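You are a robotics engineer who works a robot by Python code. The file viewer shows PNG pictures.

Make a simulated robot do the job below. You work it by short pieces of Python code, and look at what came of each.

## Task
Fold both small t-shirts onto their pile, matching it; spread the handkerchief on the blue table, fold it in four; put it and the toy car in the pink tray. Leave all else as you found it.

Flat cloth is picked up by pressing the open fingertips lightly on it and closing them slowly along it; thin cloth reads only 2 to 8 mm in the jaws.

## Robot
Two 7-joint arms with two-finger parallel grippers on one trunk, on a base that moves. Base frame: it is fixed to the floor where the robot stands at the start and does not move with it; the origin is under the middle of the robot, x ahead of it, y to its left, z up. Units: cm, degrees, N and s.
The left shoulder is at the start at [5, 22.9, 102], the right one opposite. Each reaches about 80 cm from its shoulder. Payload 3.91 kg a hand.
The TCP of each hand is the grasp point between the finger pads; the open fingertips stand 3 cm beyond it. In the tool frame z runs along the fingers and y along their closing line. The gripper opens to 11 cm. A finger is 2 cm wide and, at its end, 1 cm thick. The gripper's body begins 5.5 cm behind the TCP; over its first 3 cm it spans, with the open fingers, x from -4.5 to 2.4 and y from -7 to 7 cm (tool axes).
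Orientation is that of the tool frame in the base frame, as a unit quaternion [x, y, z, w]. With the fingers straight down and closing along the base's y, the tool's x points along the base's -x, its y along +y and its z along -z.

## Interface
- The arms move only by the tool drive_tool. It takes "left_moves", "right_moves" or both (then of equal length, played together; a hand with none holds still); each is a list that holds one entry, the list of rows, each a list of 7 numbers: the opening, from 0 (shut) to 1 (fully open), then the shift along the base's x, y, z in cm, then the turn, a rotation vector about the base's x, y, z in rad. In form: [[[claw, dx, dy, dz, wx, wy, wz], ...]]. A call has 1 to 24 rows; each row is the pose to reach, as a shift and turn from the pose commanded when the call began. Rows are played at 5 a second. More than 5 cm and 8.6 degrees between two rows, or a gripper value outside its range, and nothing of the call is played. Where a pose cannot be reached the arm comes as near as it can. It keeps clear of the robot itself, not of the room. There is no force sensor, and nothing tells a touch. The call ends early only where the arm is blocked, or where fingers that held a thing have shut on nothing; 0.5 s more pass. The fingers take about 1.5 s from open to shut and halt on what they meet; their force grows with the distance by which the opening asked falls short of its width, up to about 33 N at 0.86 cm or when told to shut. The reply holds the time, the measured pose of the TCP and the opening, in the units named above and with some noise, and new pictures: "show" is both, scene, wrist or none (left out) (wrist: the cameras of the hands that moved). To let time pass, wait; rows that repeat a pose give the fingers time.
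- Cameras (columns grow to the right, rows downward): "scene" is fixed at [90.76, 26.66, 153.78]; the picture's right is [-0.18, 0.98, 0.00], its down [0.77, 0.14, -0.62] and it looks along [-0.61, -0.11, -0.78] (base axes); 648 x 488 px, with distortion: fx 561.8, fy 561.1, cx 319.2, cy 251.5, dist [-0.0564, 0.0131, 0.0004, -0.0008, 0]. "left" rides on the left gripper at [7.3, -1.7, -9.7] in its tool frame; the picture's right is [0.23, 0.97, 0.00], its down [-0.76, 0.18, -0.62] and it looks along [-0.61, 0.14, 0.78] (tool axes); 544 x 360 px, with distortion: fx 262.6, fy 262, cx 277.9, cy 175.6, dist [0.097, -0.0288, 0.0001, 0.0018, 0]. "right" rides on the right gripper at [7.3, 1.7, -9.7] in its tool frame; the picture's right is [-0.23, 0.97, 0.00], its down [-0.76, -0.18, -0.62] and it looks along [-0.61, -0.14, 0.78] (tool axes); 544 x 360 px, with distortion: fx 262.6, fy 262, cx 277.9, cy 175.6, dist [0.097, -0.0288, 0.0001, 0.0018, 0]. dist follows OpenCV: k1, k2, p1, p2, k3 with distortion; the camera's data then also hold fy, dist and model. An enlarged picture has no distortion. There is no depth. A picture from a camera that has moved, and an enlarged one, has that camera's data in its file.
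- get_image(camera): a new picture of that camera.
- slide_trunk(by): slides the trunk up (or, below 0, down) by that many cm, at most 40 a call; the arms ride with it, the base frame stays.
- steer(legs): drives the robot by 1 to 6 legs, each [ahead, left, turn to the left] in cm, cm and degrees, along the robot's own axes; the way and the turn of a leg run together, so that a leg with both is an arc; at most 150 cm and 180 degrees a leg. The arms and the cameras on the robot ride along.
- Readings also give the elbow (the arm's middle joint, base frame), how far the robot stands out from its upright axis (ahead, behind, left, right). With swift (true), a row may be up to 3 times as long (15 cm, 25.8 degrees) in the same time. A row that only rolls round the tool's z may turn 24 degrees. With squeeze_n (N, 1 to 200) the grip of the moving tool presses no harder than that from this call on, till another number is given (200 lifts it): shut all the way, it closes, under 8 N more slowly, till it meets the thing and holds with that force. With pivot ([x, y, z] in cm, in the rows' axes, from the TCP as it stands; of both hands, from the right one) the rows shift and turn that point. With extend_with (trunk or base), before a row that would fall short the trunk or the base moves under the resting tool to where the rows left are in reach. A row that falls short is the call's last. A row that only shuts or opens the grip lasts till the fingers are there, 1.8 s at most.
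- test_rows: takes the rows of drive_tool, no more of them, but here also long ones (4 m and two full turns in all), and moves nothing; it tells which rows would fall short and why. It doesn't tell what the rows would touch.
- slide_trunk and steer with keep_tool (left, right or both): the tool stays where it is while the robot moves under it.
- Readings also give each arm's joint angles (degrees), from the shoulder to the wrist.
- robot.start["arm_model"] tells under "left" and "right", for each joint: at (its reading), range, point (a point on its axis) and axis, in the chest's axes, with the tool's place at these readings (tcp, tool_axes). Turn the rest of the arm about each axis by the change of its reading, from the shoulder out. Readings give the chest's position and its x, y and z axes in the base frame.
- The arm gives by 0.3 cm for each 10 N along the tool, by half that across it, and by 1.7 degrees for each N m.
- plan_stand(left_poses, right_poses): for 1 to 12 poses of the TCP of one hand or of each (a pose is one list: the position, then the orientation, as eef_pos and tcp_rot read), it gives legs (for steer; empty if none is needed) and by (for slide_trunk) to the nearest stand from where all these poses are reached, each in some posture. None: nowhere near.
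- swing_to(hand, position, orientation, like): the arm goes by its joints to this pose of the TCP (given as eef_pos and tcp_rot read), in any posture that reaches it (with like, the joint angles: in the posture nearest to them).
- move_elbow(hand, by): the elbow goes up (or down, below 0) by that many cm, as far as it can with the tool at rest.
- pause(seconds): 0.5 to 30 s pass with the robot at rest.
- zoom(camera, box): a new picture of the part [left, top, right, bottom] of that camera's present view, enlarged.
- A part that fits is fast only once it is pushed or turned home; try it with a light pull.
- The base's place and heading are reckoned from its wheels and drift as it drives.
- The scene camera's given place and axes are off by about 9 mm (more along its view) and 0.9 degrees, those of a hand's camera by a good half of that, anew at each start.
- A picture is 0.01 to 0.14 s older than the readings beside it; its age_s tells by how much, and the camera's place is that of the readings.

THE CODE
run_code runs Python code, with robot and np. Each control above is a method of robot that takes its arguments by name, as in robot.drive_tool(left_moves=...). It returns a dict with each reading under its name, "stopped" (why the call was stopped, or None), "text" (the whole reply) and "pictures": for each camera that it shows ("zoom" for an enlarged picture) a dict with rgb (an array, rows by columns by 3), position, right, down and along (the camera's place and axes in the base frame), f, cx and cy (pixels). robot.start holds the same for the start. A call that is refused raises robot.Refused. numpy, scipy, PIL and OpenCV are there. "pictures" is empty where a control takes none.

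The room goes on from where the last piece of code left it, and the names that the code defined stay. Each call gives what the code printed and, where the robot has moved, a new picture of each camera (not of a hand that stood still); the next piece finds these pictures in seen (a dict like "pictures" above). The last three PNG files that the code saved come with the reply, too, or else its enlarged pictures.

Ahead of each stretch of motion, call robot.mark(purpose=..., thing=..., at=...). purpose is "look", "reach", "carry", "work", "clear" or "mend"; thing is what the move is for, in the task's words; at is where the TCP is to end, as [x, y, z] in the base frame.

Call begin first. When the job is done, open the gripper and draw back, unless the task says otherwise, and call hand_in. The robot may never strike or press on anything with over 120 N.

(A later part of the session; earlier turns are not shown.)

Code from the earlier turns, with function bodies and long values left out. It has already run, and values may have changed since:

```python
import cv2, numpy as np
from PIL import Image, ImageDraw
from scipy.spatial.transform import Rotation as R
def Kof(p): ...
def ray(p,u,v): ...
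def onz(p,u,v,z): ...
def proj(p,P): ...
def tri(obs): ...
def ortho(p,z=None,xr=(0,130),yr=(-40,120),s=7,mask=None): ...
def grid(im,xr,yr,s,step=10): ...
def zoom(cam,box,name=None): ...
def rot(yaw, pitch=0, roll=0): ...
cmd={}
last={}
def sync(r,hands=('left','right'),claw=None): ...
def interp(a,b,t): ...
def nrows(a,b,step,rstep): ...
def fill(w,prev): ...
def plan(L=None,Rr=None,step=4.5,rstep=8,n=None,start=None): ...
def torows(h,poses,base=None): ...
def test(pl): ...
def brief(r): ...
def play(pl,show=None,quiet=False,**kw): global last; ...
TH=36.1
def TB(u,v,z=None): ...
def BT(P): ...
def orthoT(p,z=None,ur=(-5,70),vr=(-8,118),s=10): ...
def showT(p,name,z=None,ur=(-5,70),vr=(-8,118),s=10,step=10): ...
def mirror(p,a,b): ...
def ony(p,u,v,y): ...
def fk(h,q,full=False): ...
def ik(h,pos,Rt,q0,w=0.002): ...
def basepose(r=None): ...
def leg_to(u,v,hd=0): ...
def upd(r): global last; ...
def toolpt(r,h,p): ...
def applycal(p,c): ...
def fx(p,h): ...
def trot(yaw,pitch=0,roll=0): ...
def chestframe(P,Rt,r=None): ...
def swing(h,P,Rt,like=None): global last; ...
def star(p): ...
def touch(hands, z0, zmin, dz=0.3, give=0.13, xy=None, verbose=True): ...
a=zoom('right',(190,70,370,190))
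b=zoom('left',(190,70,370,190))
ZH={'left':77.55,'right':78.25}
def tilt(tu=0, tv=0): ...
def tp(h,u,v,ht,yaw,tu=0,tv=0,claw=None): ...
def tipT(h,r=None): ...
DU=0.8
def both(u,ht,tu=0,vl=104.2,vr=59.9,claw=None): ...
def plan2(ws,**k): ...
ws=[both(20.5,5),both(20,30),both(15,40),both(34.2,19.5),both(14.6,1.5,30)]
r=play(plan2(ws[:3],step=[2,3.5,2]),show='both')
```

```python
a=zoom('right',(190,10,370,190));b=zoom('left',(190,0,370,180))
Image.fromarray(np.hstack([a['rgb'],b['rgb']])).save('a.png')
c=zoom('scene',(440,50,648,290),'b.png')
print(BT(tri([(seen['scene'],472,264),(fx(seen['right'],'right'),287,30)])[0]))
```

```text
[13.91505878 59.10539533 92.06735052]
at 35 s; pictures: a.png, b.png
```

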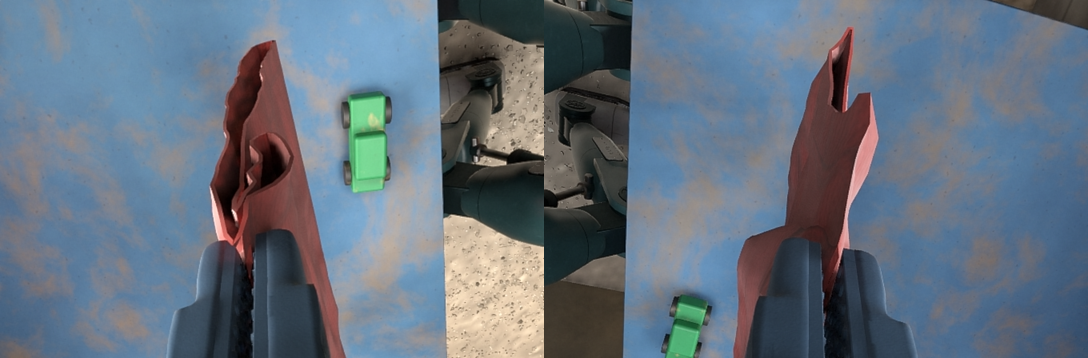

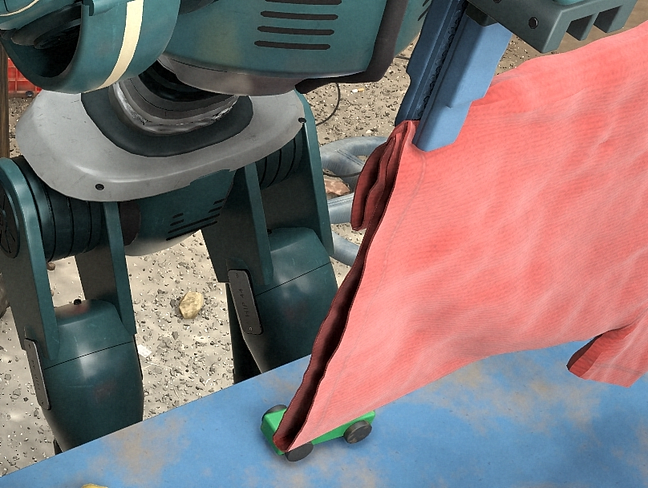

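```python
ws=[both(35.5,18.5)]
robot.mark(purpose='work',thing='red t-shirt',at=list(ws[0][0][0]))
r=play(plan2(ws,step=2.5),show='both')
P=r['pictures']
showT(P['scene'],'a.png',ur=(0,50),vr=(50,112),s=14,step=5)
```

```text
t 37.5 stopped None
  left [31.44, 88.21, 99.07] cmd [31.39 88.21 99.05] open 0.39 q [109.4, 34.7, -112.5, 70.6, 108.4, -85.0, -58.1] el [1.71, 84.01, 120.0]
  right [58.08, 52.9, 99.7] cmd [58.14 52.89 99.75] open 0.33 q [107.5, 27.8, -108.7, 67.4, 108.2, -86.6, -53.3] el [47.4, 24.79, 119.8]
  chest [0.29, 34.6, 111.92] base [0.08, 34.82, 36.2]
at 38 s; pictures: scene, right, left, a.png
```

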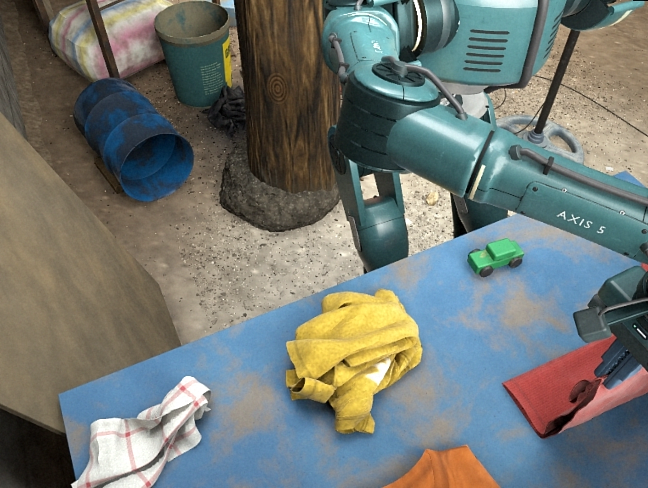

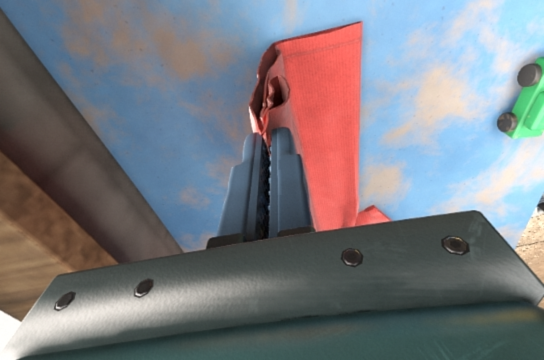

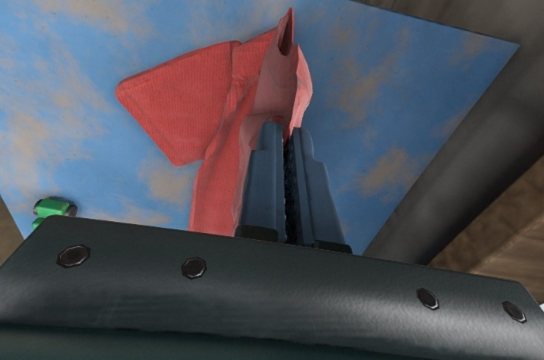

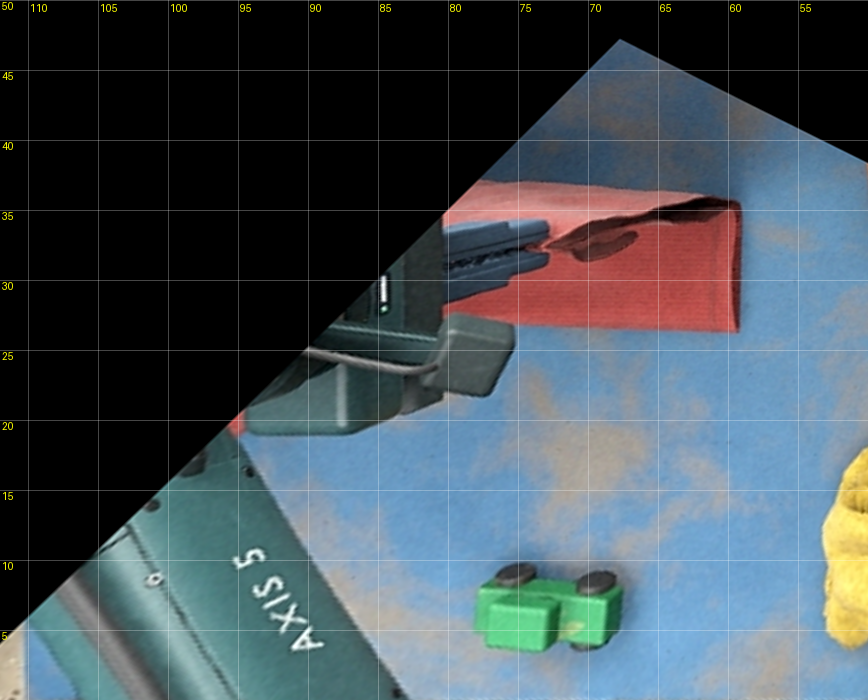

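```python
ws=[both(18.5,3.2,28),both(16.3,1.3,30)]
robot.mark(purpose='work',thing='red t-shirt',at=list(ws[-1][0][0]))
r=play(plan2(ws,step=[2.5,1.5]),show='both')
P=r['pictures']
showT(P['scene'],'a.png',ur=(0,50),vr=(50,112),s=14,step=5)
```

```text
t 40.8 stopped None
  left [14.61, 75.97, 81.5] cmd [14.66 76.01 81.45] open 0.38 q [88.7, 67.7, -124.8, 137.7, 28.7, -63.3, -0.2] el [-15.12, 86.51, 110.5]
  right [41.4, 40.74, 82.18] cmd [41.41 40.69 82.15] open 0.33 q [91.2, 52.6, -125.0, 136.7, 32.3, -69.7, 11.6] el [48.11, 11.9, 111.31]
  chest [0.3, 34.61, 111.98] base [0.08, 34.82, 36.2]
at 41 s; pictures: scene, right, left, a.png
```

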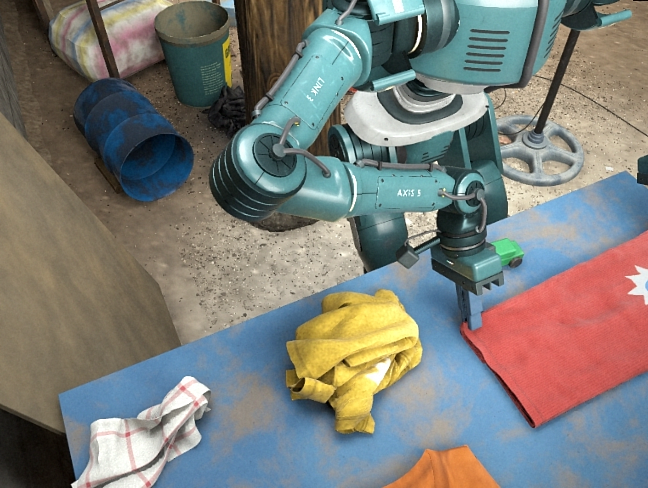

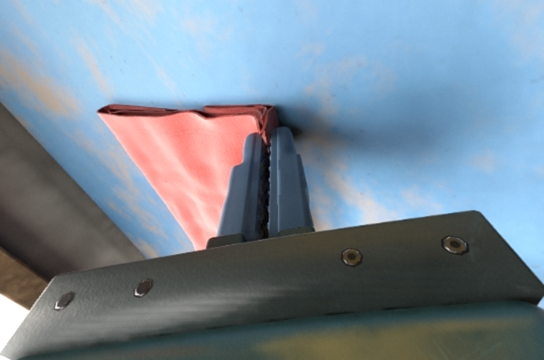

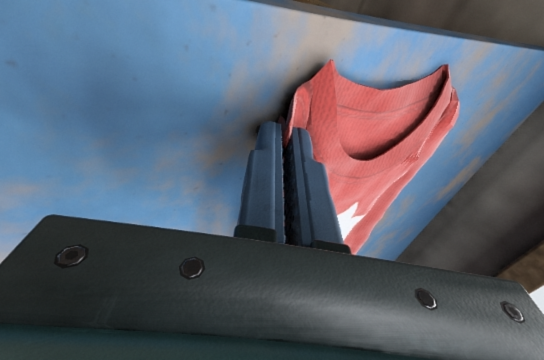

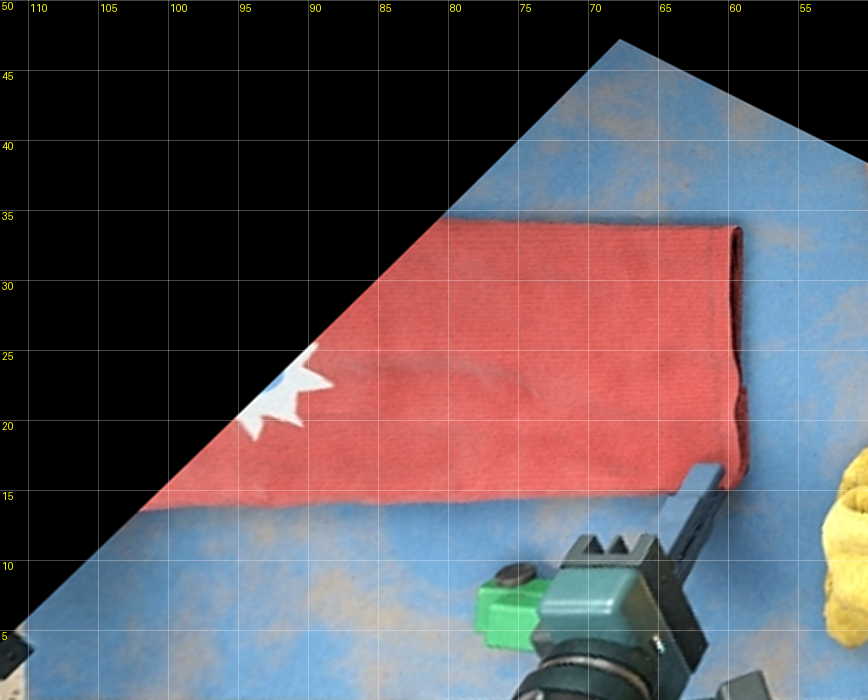

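```python
showT(fx(P['left'],'left'),'b.png',z=78.3,ur=(5,45),vr=(80,112),s=20,step=5)
robot.mark(purpose='clear',thing='red t-shirt',at=list(both(15,12)[0][0]))
ws=[both(16.2,1.5,30,claw=0.2),both(14.5,5,25,claw=0.3),both(17,16,0,vl=106,vr=58,claw=0.42)]
r=play(plan2(ws,step=[2,2,4]),show='both')
P=r['pictures']
showT(P['scene'],'a.png',ur=(0,50),vr=(50,112),s=14,step=5)
showT(fx(P['left'],'left'),'c.png',z=78.3,ur=(5,45),vr=(70,112),s=20,step=5)
```

```text
t 42.9 stopped None
  left [15.31, 78.82, 96.56] cmd [15.38 78.76 96.55] open 4.62 q [112.7, 64.5, -109.1, 120.7, 99.1, -86.3, -35.8] el [-13.81, 86.3, 117.08]
  right [44.32, 40.46, 97.28] cmd [44.31 40.45 97.25] open 4.63 q [114.8, 53.5, -110.7, 119.2, 102.6, -82.8, -27.9] el [46.81, 10.7, 119.6]
  chest [0.29, 34.61, 111.92] base [0.08, 34.82, 36.2]
at 43 s; pictures: scene, right, left, b.png, a.png, c.png
```

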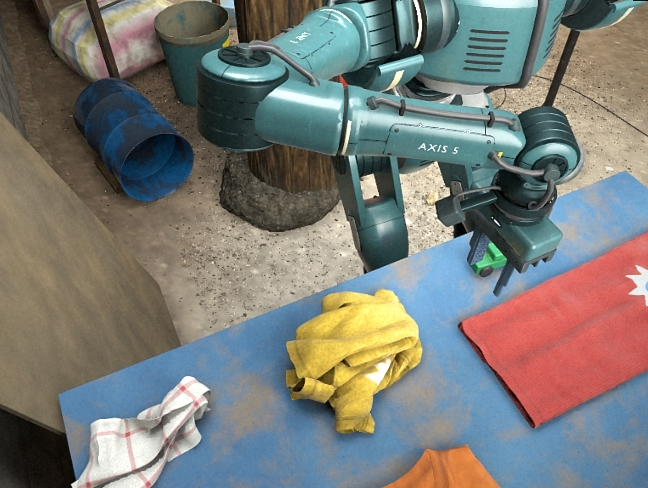

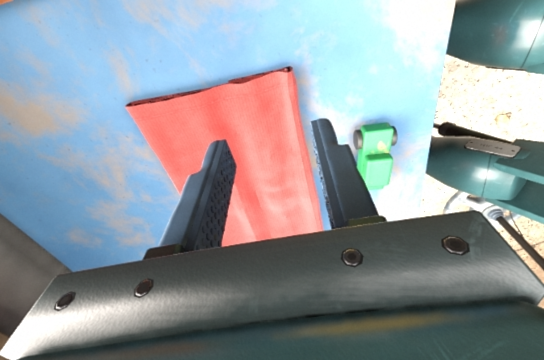

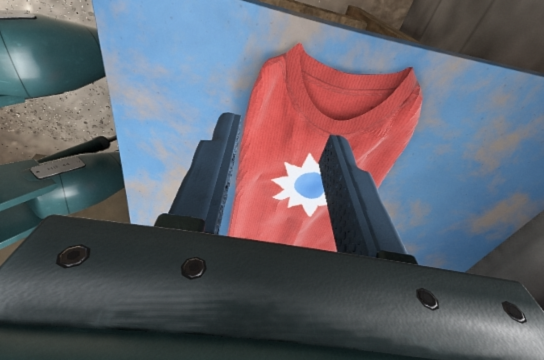

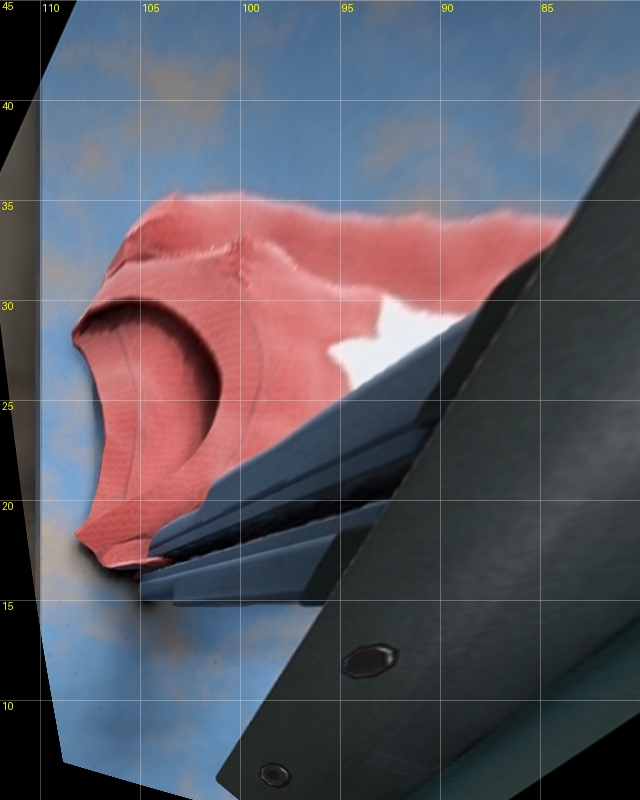

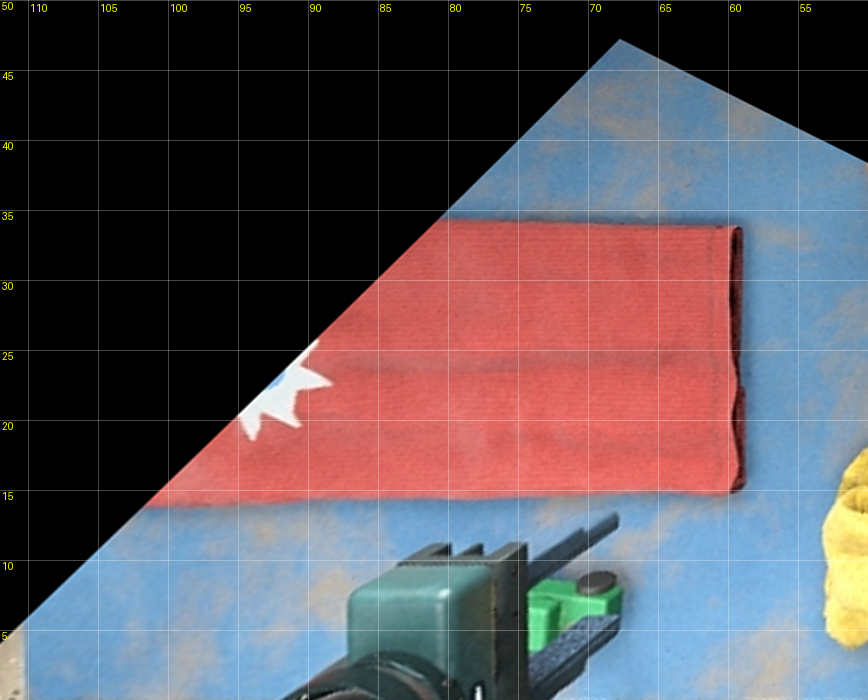

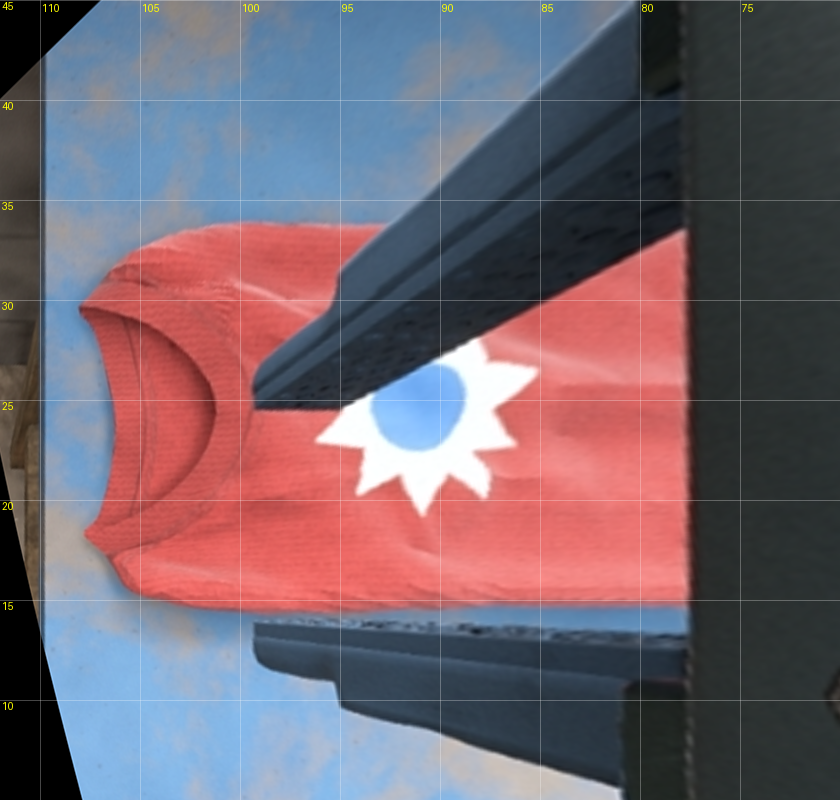

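```python
wl=[tp('left',31,90,13,-160,claw=0.45),tp('left',32.2,82.7,6,-180,claw=0.45)]
wr=[tp('right',16.5,76,13,20,claw=0.45),tp('right',17,82.7,6,0,claw=0.45)]
pl=plan(L=wl,Rr=wr,step=[4,3])
r=test(pl)
```

```text
every row is in reach
at 43 s; pictures: scene
```

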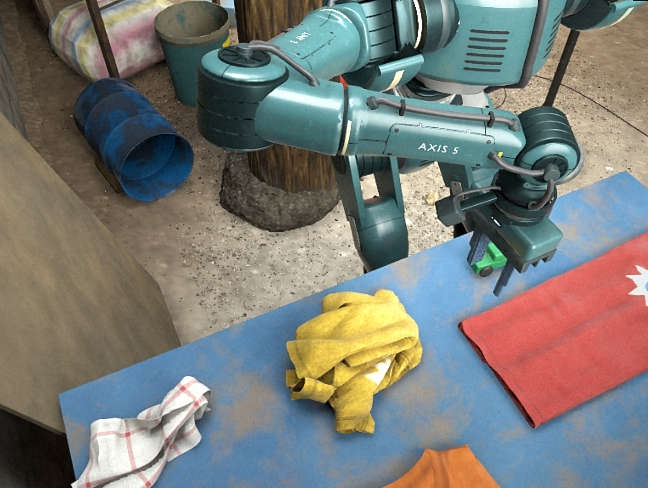

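```python
robot.mark(purpose='reach',thing='red t-shirt',at=list(wl[-1][0]))
r=play(pl,show='both');P=r['pictures']
def duo(P,name,ur,vr,s=20,dz=0.6,step=5,vr2=None,ur2=None):
    A=grid(orthoT(fx(P['left'],'left'),ZH['left']+dz,ur,vr,s),ur,vr,s,step)
    B=grid(orthoT(fx(P['right'],'right'),ZH['right']+dz,ur2 or ur,vr2 or vr,s),ur2 or ur,vr2 or vr,s,step)
    Image.fromarray(np.hstack([np.array(A),np.array(B)])).save(name)
duo(P,'a.png',(8,42),(62,104),s=16)
```

```text
t 46.0 stopped None
  left [41.39, 68.9, 86.57] cmd [41.39 68.89 86.55] open 4.91 q [91.7, 10.6, -105.7, 68.5, 97.3, -76.7, -123.3] el [13.49, 77.29, 112.38]
  right [29.1, 59.89, 87.19] cmd [29.11 59.94 87.25] open 4.93 q [103.7, 5.1, -115.0, 98.7, 101.2, -65.0, 88.5] el [42.91, 36.33, 118.51]
  chest [0.29, 34.6, 112.0] base [0.08, 34.82, 36.2]
at 46 s; pictures: scene, right, left, a.png
```

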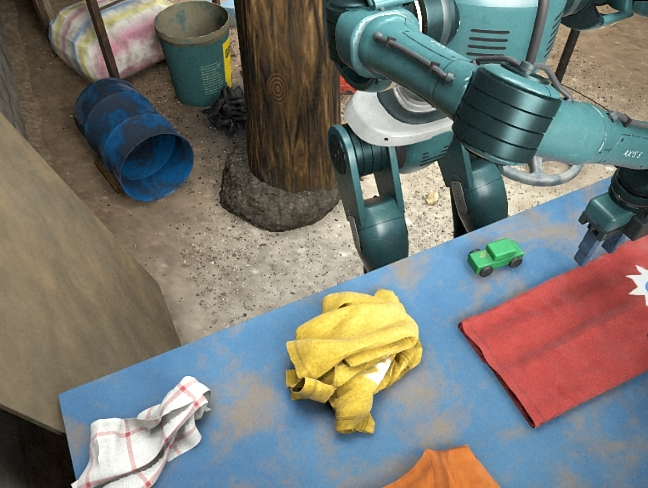

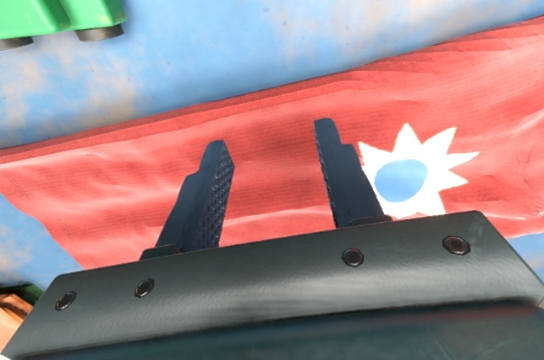

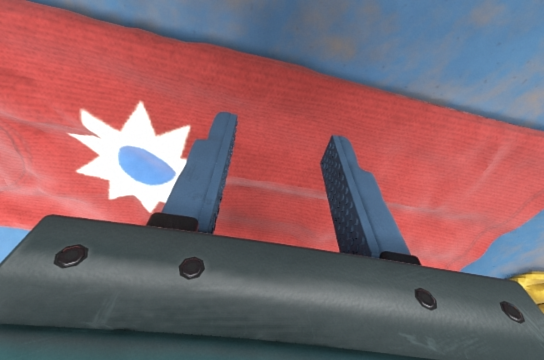

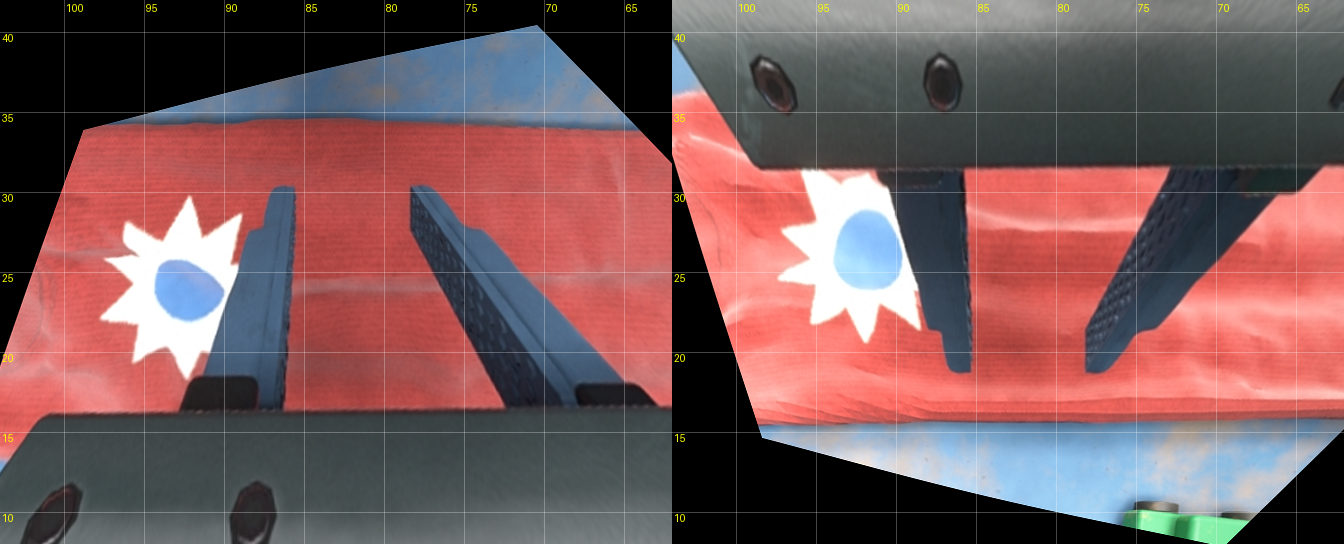

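```python
robot.mark(purpose='reach',thing='red t-shirt',at=list(TB(32.6,83.1,80.8)))
r=touch(['left','right'],{'left':80.8,'right':81.4},{'left':79.9,'right':80.5},dz=0.25,xy={'left':TB(32.6,83.1),'right':TB(17.5,82.8)})
robot.mark(purpose='work',thing='red t-shirt',at=list(cmd['left'][0]))
r=play(plan(L=[(None,None,0)],Rr=[(None,None,0)],n=[4]),show='both')
a=zoom('right',(190,70,370,190));b=zoom('left',(190,70,370,190))
Image.fromarray(np.hstack([a['rgb'],b['rgb']])).save('a.png')
```

```text
left cmd 80.8 give 0.07
right cmd 81.4 give 0.27
left cmd 80.55 give 0.27
t 54.7 stopped None
  left [41.48, 69.44, 80.83] cmd [41.48 69.45 80.55] open 0.68 q [85.2, 9.5, -106.7, 64.2, 93.5, -72.0, -125.3] el [13.69, 76.8, 108.79]
  right [29.39, 60.38, 81.72] cmd [29.45 60.31 81.4 ] open 0.85 q [98.0, 2.5, -119.6, 94.5, 96.4, -60.4, 88.4] el [42.49, 37.59, 115.31]
  chest [0.25, 34.58, 111.95] base [0.08, 34.82, 36.2]
at 55 s; pictures: scene, right, left, a.png
```

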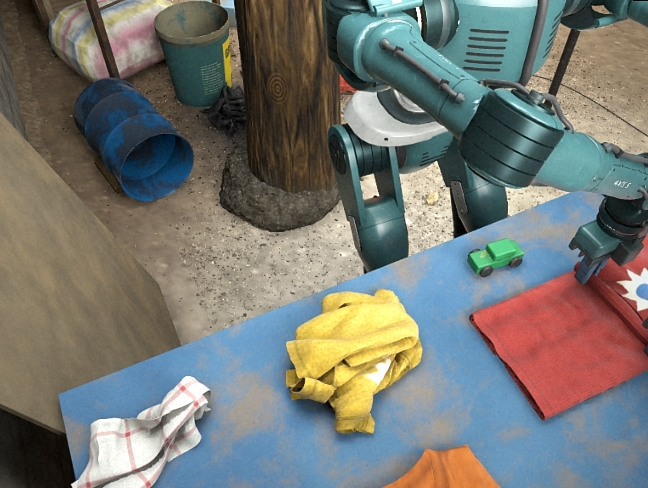

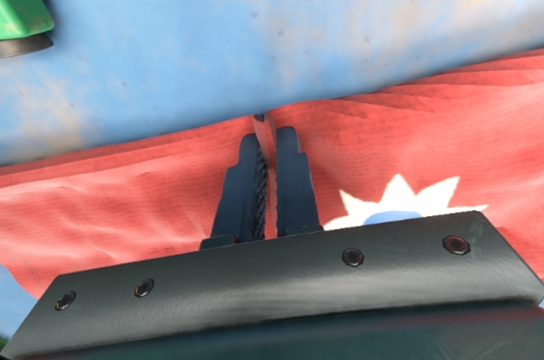

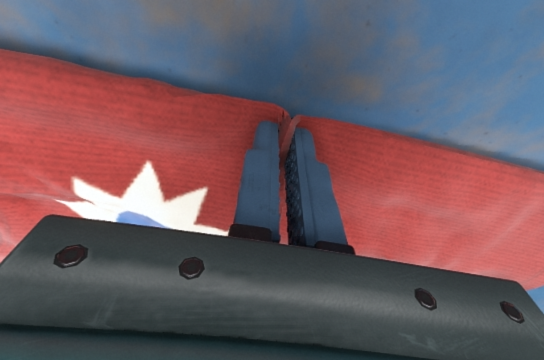

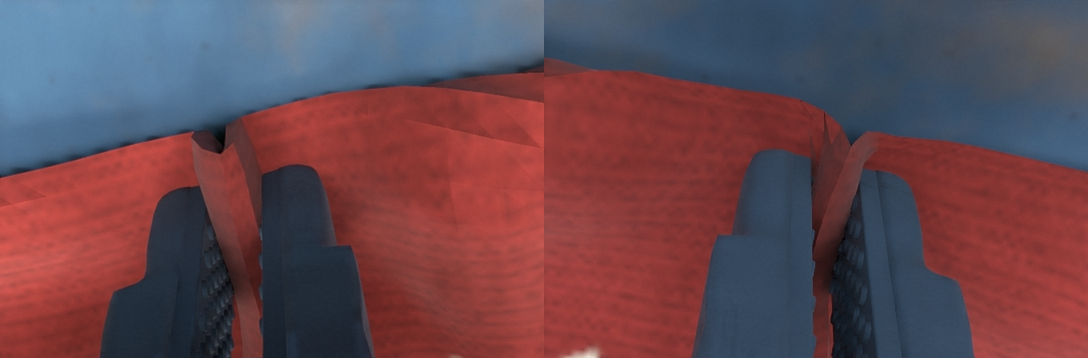

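```python
def pair(u,v,ht,ang,sep,tu=0,tv=0,pin=0,claw=None,du=0.9,pl_=None,pr_=None):
    a=np.radians(ang);d=np.array([np.cos(a),np.sin(a)])
    pL=pin if pl_ is None else pl_;pR=pin if pr_ is None else pr_
    L=tp('left',u+d[0]*sep/2,v+d[1]*sep/2,ht,ang-180,tu-pL*d[0],tv-pL*d[1],claw)
    Rr=tp('right',u+du-d[0]*sep/2,v-d[1]*sep/2,ht,ang,tu+pR*d[0],tv+pR*d[1],claw)
    return L,Rr
ws=[pair(24.6,83,4,1,16.1),pair(24.6,83,24,1,16.1,pin=4)]+[pair(24.6+2*t,83-6*t,24+12*t,1+89*t,16.1,pin=4+4*t) for t in np.linspace(0,1,13)[1:]]
pl=plan2(ws,step=[2,3.5]+[4]*12)
r=robot.test_rows(**{h+'_moves':[torows(h,pl[h])] for h in pl});print(r['text'])
robot.mark(purpose='work',thing='red t-shirt',at=list(ws[-1][0][0]))
r=play(pl,show='both')
a=zoom('right',(170,0,370,190));b=zoom('left',(170,0,370,190))
Image.fromarray(np.hstack([a['rgb'],b['rgb']])).save('a.png')
```

```text
every row is in reach
t 59.4 stopped None
  left [35.25, 67.86, 116.48] cmd [ 35.24  67.83 116.52] open 0.62 q [123.4, 20.7, -97.8, 75.6, 123.7, -95.1, -33.6] el [5.59, 78.1, 128.19]
  right [45.9, 54.7, 117.22] cmd [ 45.94  54.68 117.22] open 0.79 q [116.1, 26.0, -85.6, 75.2, 114.7, -104.3, -34.8] el [45.61, 24.8, 124.81]
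  chest [0.31, 34.62, 112.07] base [0.08, 34.82, 36.2]
at 60 s; pictures: scene, right, left, a.png
```

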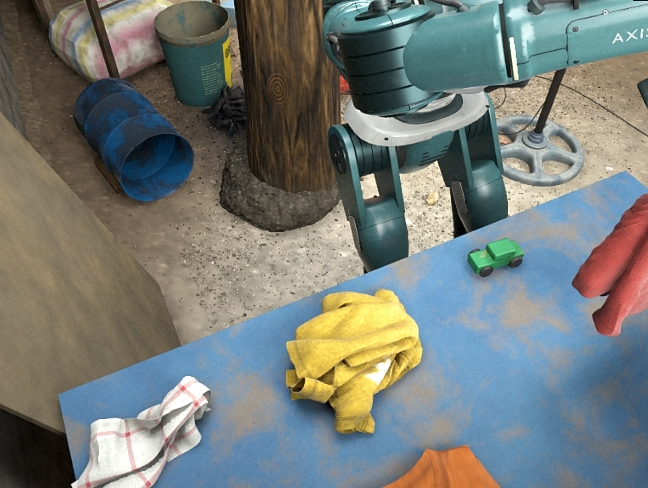

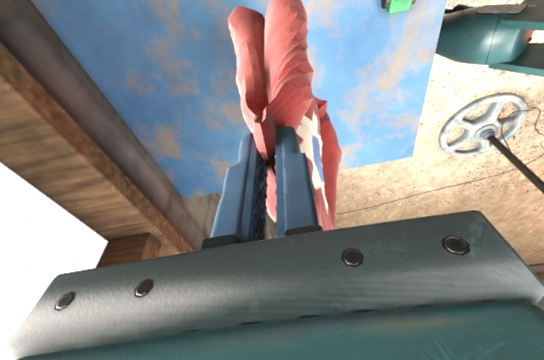

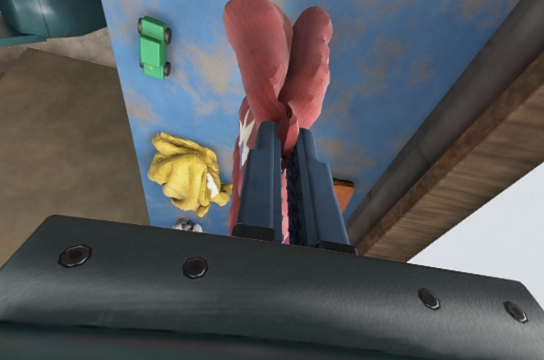

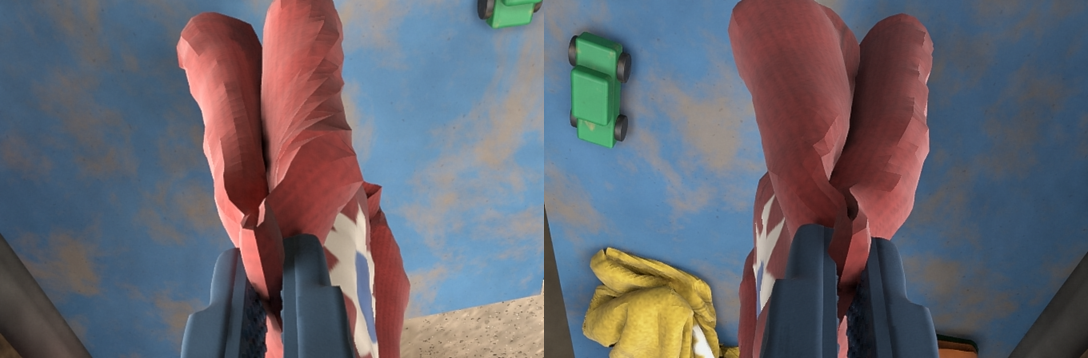

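```python
zl=zoom('scene',(320,80,530,280),'a.png')
def stance_ok(ub,vb,hd,zc,poses,q0=None):
    C=R.from_euler('z',TH+hd,degrees=True);c=TB(ub,vb,zc);out=[]
    for h,p in poses:
        q,e=ik(h,C.inv().apply(p[0]-c),C.inv()*p[1],last[h+'_joint angles'])
        out.append((h[0],round(float(q[3])),round(float(e),1)))
    return out
for ub,hd,tu in((-12,-5,20),(-12,-5,25),(-10,-5,20),(-10,-8,15),(-8,-5,15)):
    L,Rr=pair(54.5,37.5,4.5,93,16.1,tu=tu,pl_=14,pr_=2)
    print(ub,hd,tu,stance_ok(ub,49,hd,112,[('left',L),('right',Rr)]))
```

```text
-12 -5 20 [('l', 53, 0.0), ('r', 44, 0.0)]
-12 -5 25 [('l', 60, 0.0), ('r', 53, 0.0)]
-10 -5 20 [('l', 62, 0.0), ('r', 54, 0.0)]
-10 -8 15 [('l', 60, 0.0), ('r', 38, 0.0)]
-8 -5 15 [('l', 63, 0.0), ('r', 56, 0.0)]
at 61 s; pictures: a.png
```

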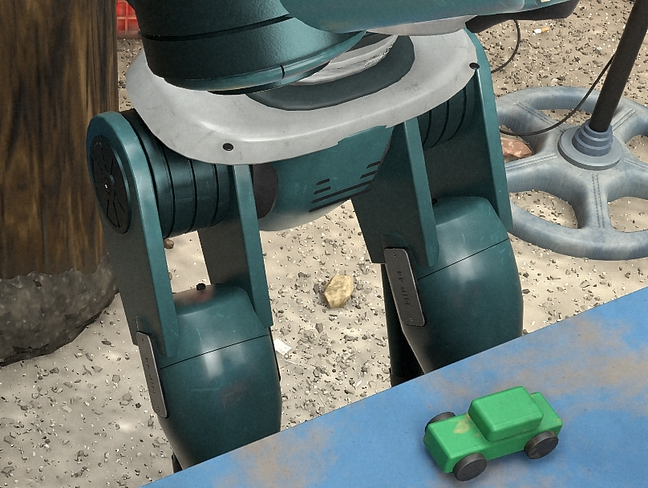

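```python
def inchest(p):
    C=np.array(last['chest axes']).T;c=np.array(last['chest position']);q=dict(p)
    q['position']=C.T@(np.array(p['position'])-np.r_[c[:2],0])
    for k in('right','down','along'): q[k]=C.T@np.array(p[k])
    return q
zc=inchest(zl)
print('screws',mirror(zc,(474,66),(228,147)))
print('ring1',mirror(zc,(478,248),(222,344)))
print('fork outer bottom',mirror(zc,(512,228),(172,343)))
for ub,hd,tu in((-11,-3,8),(-11,-3,12),(-11,0,12),(-11,0,15)):
    L,Rr=pair(54.5,37.5,4.5,93,16.1,tu=tu,pl_=14,pr_=2)
    print(ub,hd,tu,stance_ok(ub,49,hd,112,[('left',L),('right',Rr)]))
```

```text
screws (array([-1.8, 11.9, 83.5]), np.float64(0.03))
ring1 (array([ 3.4, 13.6, 66.1]), np.float64(0.05))
fork outer bottom (array([ 2.4, 17.9, 66.6]), np.float64(0.42))
-11 -3 8 [('l', 30, 0.0), ('r', 24, 0.0)]
-11 -3 12 [('l', 40, 0.0), ('r', 37, 0.0)]
-11 0 12 [('l', 31, 0.0), ('r', 45, 0.0)]
-11 0 15 [('l', 39, 0.0), ('r', 51, 0.0)]
at 61 s; pictures: none, as the robot has not moved
```

```python
robot.mark(purpose='carry',thing='red t-shirt',at=list(TB(38,53,116.5)))
r=robot.steer(legs=[leg_to(-10.5,49,-2)]);keep={h:cmd[h] for h in cmd};upd(r)
print(tipT('left'),tipT('right'))
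P={h:robot.get_image(camera=h)['pictures'][h] for h in('left','right')}
duo(P,'a.png',(22,64),(18,58),s=16,dz=2.5)
zs=zoom('scene',(330,200,648,488),'b.png')
```

```text
t 67.9 stopped stopped in leg 1: the robot was blocked (the scanner: something stands in the base's way); the commanded pose is now the measured one
  left [58.08, 51.94, 116.5] cmd [ 58.08  51.94 116.5 ] open 0.62 q [123.4, 20.7, -97.7, 75.6, 123.7, -95.1, -33.8] el [28.71, 63.01, 128.21]
  right [68.43, 38.5, 117.2] cmd [ 68.43  38.5  117.2 ] open 0.79 q [116.1, 26.1, -85.6, 75.4, 114.6, -104.2, -34.6] el [67.3, 8.61, 124.8]
  chest [22.29, 19.64, 112.06] base [22.12, 19.85, 34.8]
time: 67.9
left_eef_pos: [58.08, 51.94, 116.5]
left_tcp_rot: [0.465, 0.882, -0.032, 0.062]
left_opening: 0.62
left_joint angles: [123.4, 20.7, -97.7, 75.6, 123.7, -95.1, -33.8]
left_elbow: [28.71, 63.01, 128.21]
right_eef_pos: [68.43, 38.5, 117.2]
right_tcp_rot: [0.883, -0.464, -0.062, -0.032]
right_opening: 0.79
right_joint angles: [116.1, 26.1, -85.6, 75.4, 114.6, -104.2, -34.6]
right_elbow: [67.3, 8.61, 124.8]
trunk travel left (down, up): [-34.1, 16.2]
robot x, y, heading: [22.12, 19.85, 34.8]
stands out: [54.0, 30.0, 38.0, 41.0]
chest position: [22.29, 19.64, 112.06]
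chest axes: [[0.8226, 0.5687, -0.0001], [-0.5687, 0.8226, 0.0], [0.0, 0.0, 1.0]]
stopped in leg 1: the robot was blocked (the scanner: something stands in the base's way); the commanded pose is now the measured one
  base in table frame [-12.3  54.4] -1.3
[35.69 58.75 35.98] [36.15 42.63 35.98]
at 68 s; pictures: scene, right, left, a.png, b.png
```

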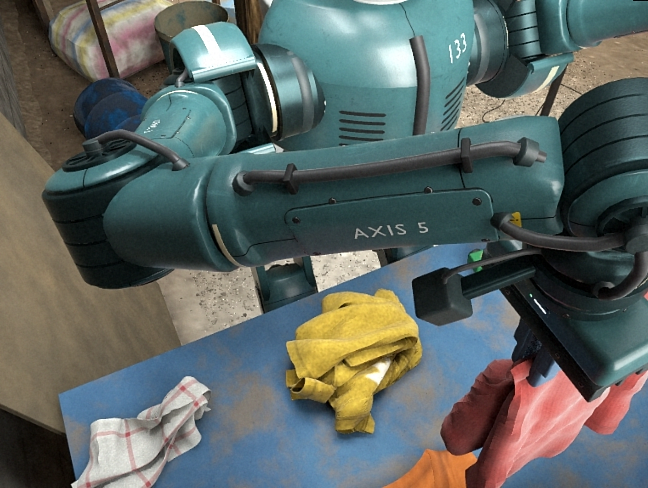

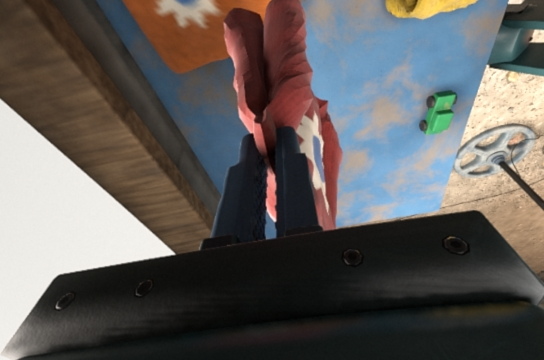

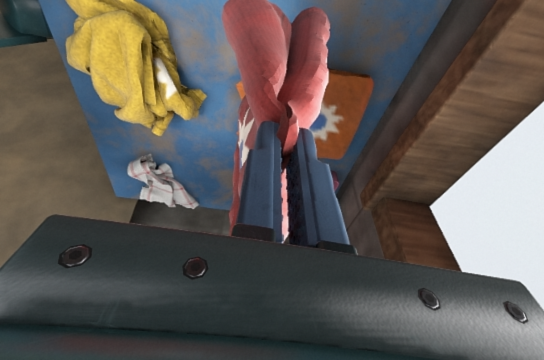

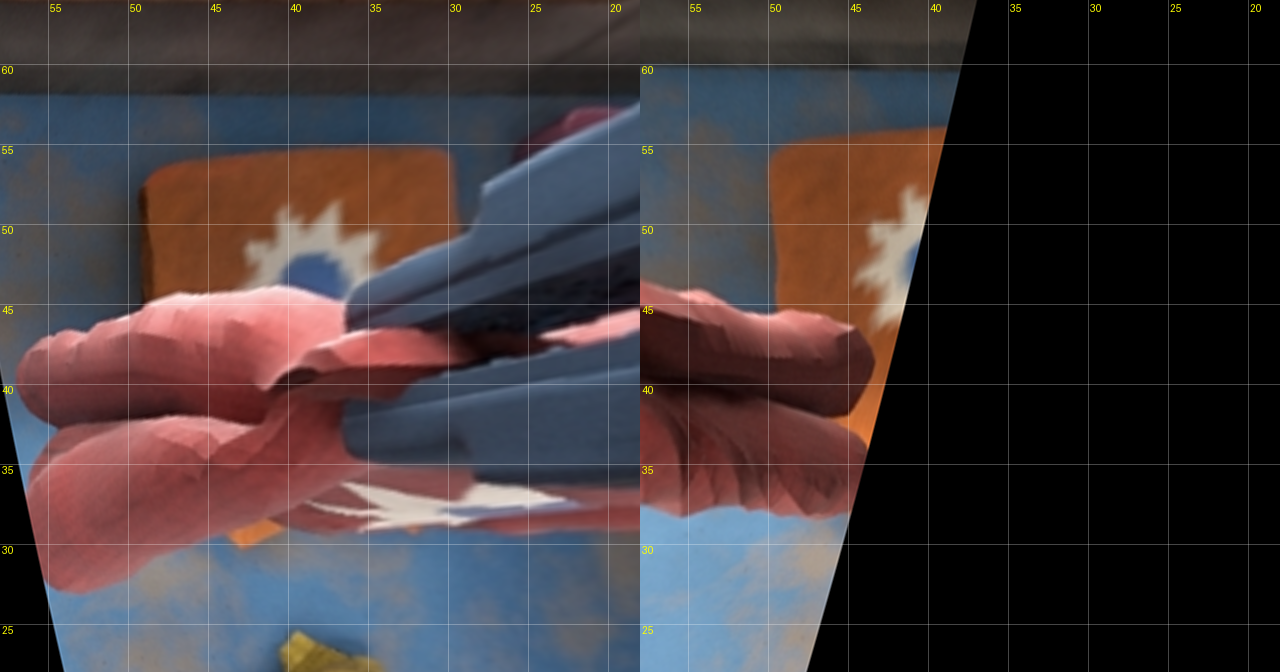

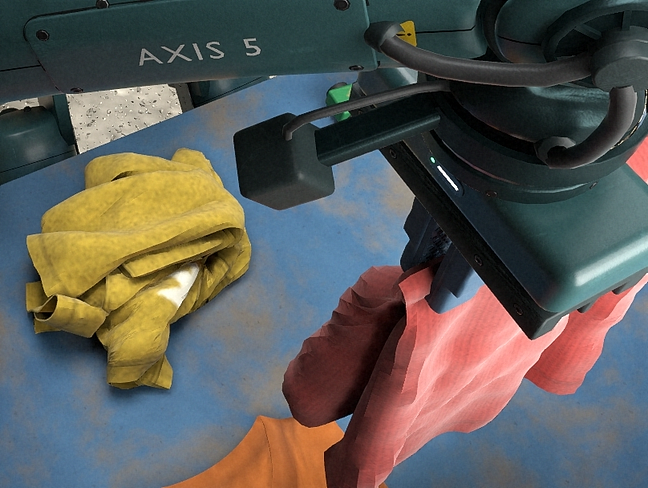

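```python
for hd,tu,pl_ in((-1.3,12,14),(-1.3,15,20),(-1.3,20,20),(-8,12,14),(-8,15,15)):
    L,Rr=pair(52.9,39.5,5.5,93.5,16.1,tu=tu,pl_=pl_,pr_=2)
    print(hd,tu,pl_,stance_ok(-12.3,54.4,hd,112,[('left',L),('right',Rr)]))
ws=[pair(28,38,28,93.5,16.1,pl_=10,pr_=4),pair(41,38.7,15,93.5,16.1,tu=5,pl_=14,pr_=2),pair(52.9,39.5,5.5,93.5,16.1,tu=17,pl_=20,pr_=0)]
r=test(plan2(ws,step=3))
```

```text
-1.3 12 14 [('l', 28, 0.0), ('r', 44, 0.0)]
-1.3 15 20 [('l', 42, 0.0), ('r', 50, 0.0)]
-1.3 20 20 [('l', 51, 0.0), ('r', 59, 0.0)]
-8 12 14 [('l', 48, 0.0), ('r', 22, 0.0)]
-8 15 15 [('l', 53, 0.0), ('r', 33, 0.0)]
every row is in reach
at 68 s; pictures: scene
```

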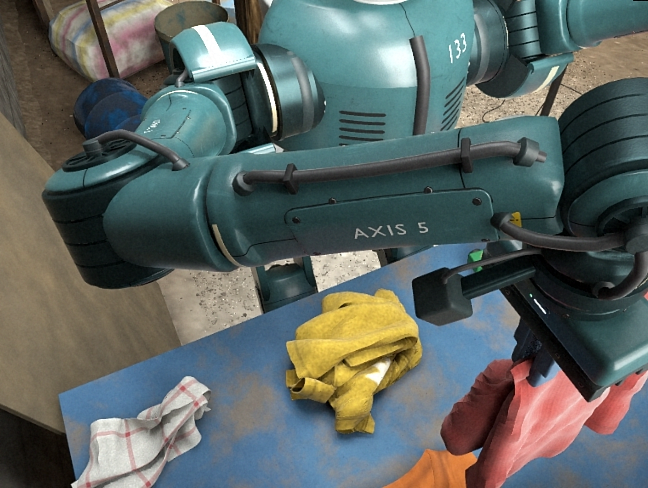

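```python
Pprev=P
ws=[pair(30,38,28,93.5,16.1,pl_=10,pr_=4)]
robot.mark(purpose='carry',thing='red t-shirt',at=list(ws[-1][0][0]))
r=play(plan2(ws,step=2.5),show='both');P=r['pictures']
duo(P,'a.png',(20,62),(18,58),s=16,dz=3.5)
a=zoom('right',(100,0,400,200));b=zoom('left',(170,0,470,200))
Image.fromarray(np.vstack([a['rgb'],b['rgb']])).save('b.png')
```

```text
t 69.8 stopped None
  left [60.53, 38.06, 108.51] cmd [ 60.49  38.08 108.5 ] open 0.62 q [120.0, 7.6, -99.4, 85.2, 121.9, -78.5, -10.9] el [34.4, 58.51, 127.31]
  right [71.88, 25.69, 109.23] cmd [ 71.94  25.65 109.24] open 0.79 q [110.5, 50.9, -87.6, 99.2, 109.2, -102.8, -43.5] el [68.61, -3.9, 119.5]
  chest [22.28, 19.67, 112.03] base [22.12, 19.85, 34.8]
at 70 s; pictures: scene, right, left, a.png, b.png
```

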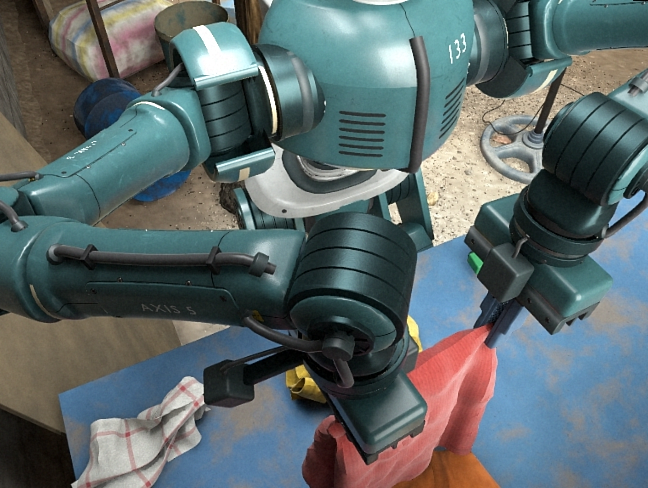

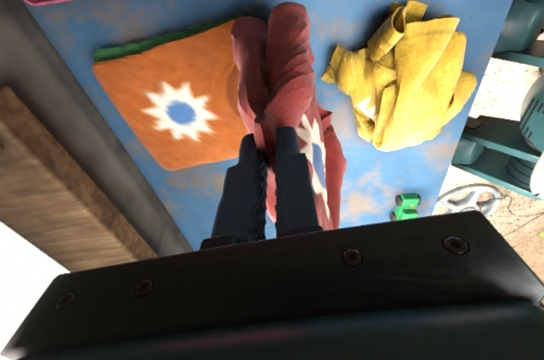

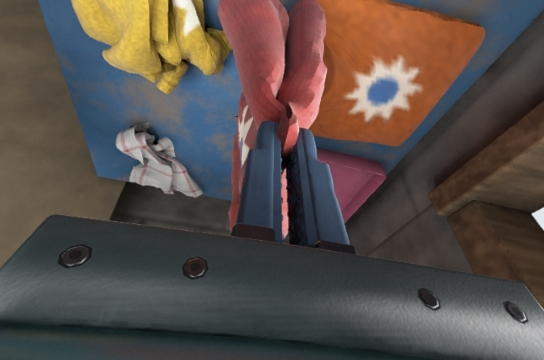

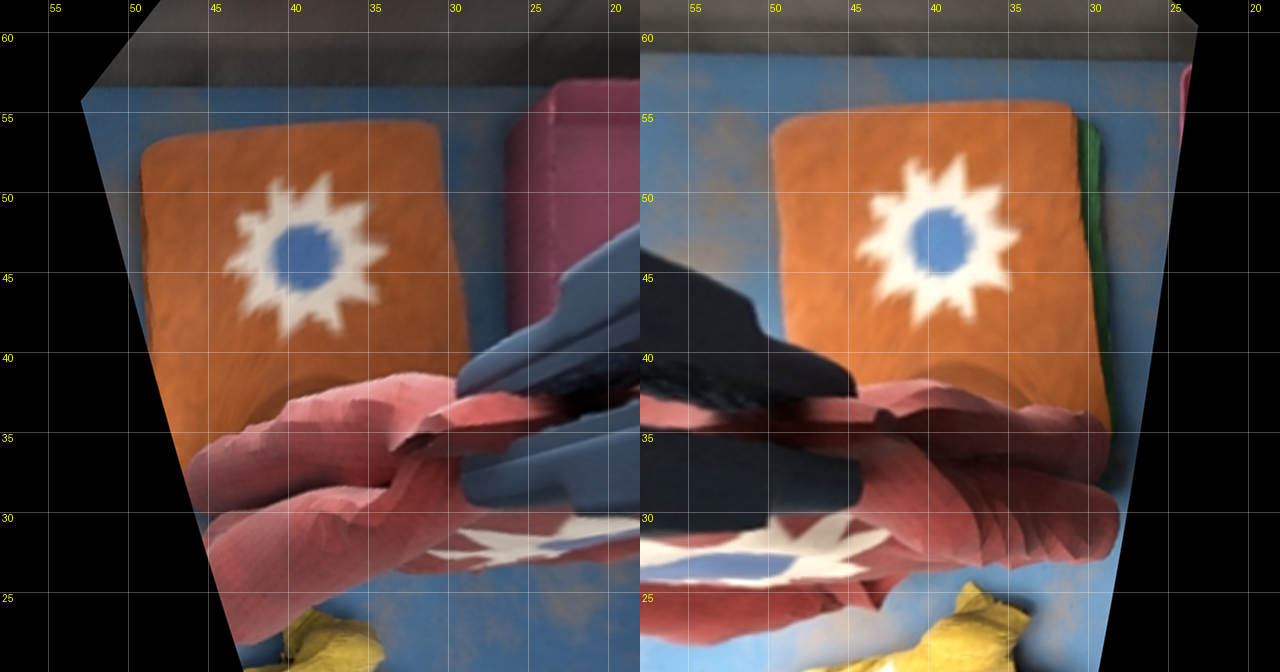

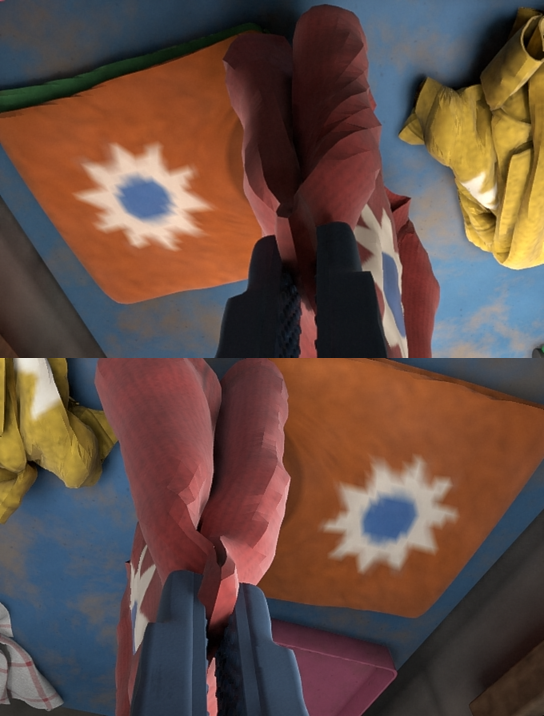

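```python
ws=[pair(29.3,38.2,24.2,93.5,16.1,pl_=10,pr_=4),pair(41,39,14.2,93.5,16.1,tu=4,pl_=13,pr_=2),pair(50,39.6,7,93.5,16.1,tu=12,pl_=18,pr_=0),pair(52.4,39.8,5.4,93.5,16.1,tu=15,pl_=19,pr_=0)]
pl=plan2(ws,step=[2,2.3,2.3,1.5]);r=test(pl)
robot.mark(purpose='carry',thing='red t-shirt',at=list(ws[-1][0][0]))
r=play(pl,show='both');P=r['pictures'];print(tipT('left'),tipT('right'))
duo(P,'a.png',(20,62),(18,58),s=16,dz=5)
zs=zoom('scene',(360,390,520,488),'b.png')
```

```text
every row is in reach
t 75.5 stopped None
  left [76.59, 52.66, 85.65] cmd [76.63 52.63 85.67] open 0.62 q [87.9, 0.4, -109.3, 46.3, 103.8, -49.7, -41.0] el [39.79, 57.49, 110.41]
  right [88.21, 39.97, 86.57] cmd [88.22 40.   86.55] open 0.78 q [85.5, 23.8, -96.6, 52.9, 84.3, -67.8, -63.6] el [69.42, 11.41, 109.6]
  chest [22.29, 19.67, 112.19] base [22.12, 19.85, 34.8]
[51.91 47.89  5.38] [53.76 31.74  5.42]
at 76 s; pictures: scene, right, left, a.png, b.png
```

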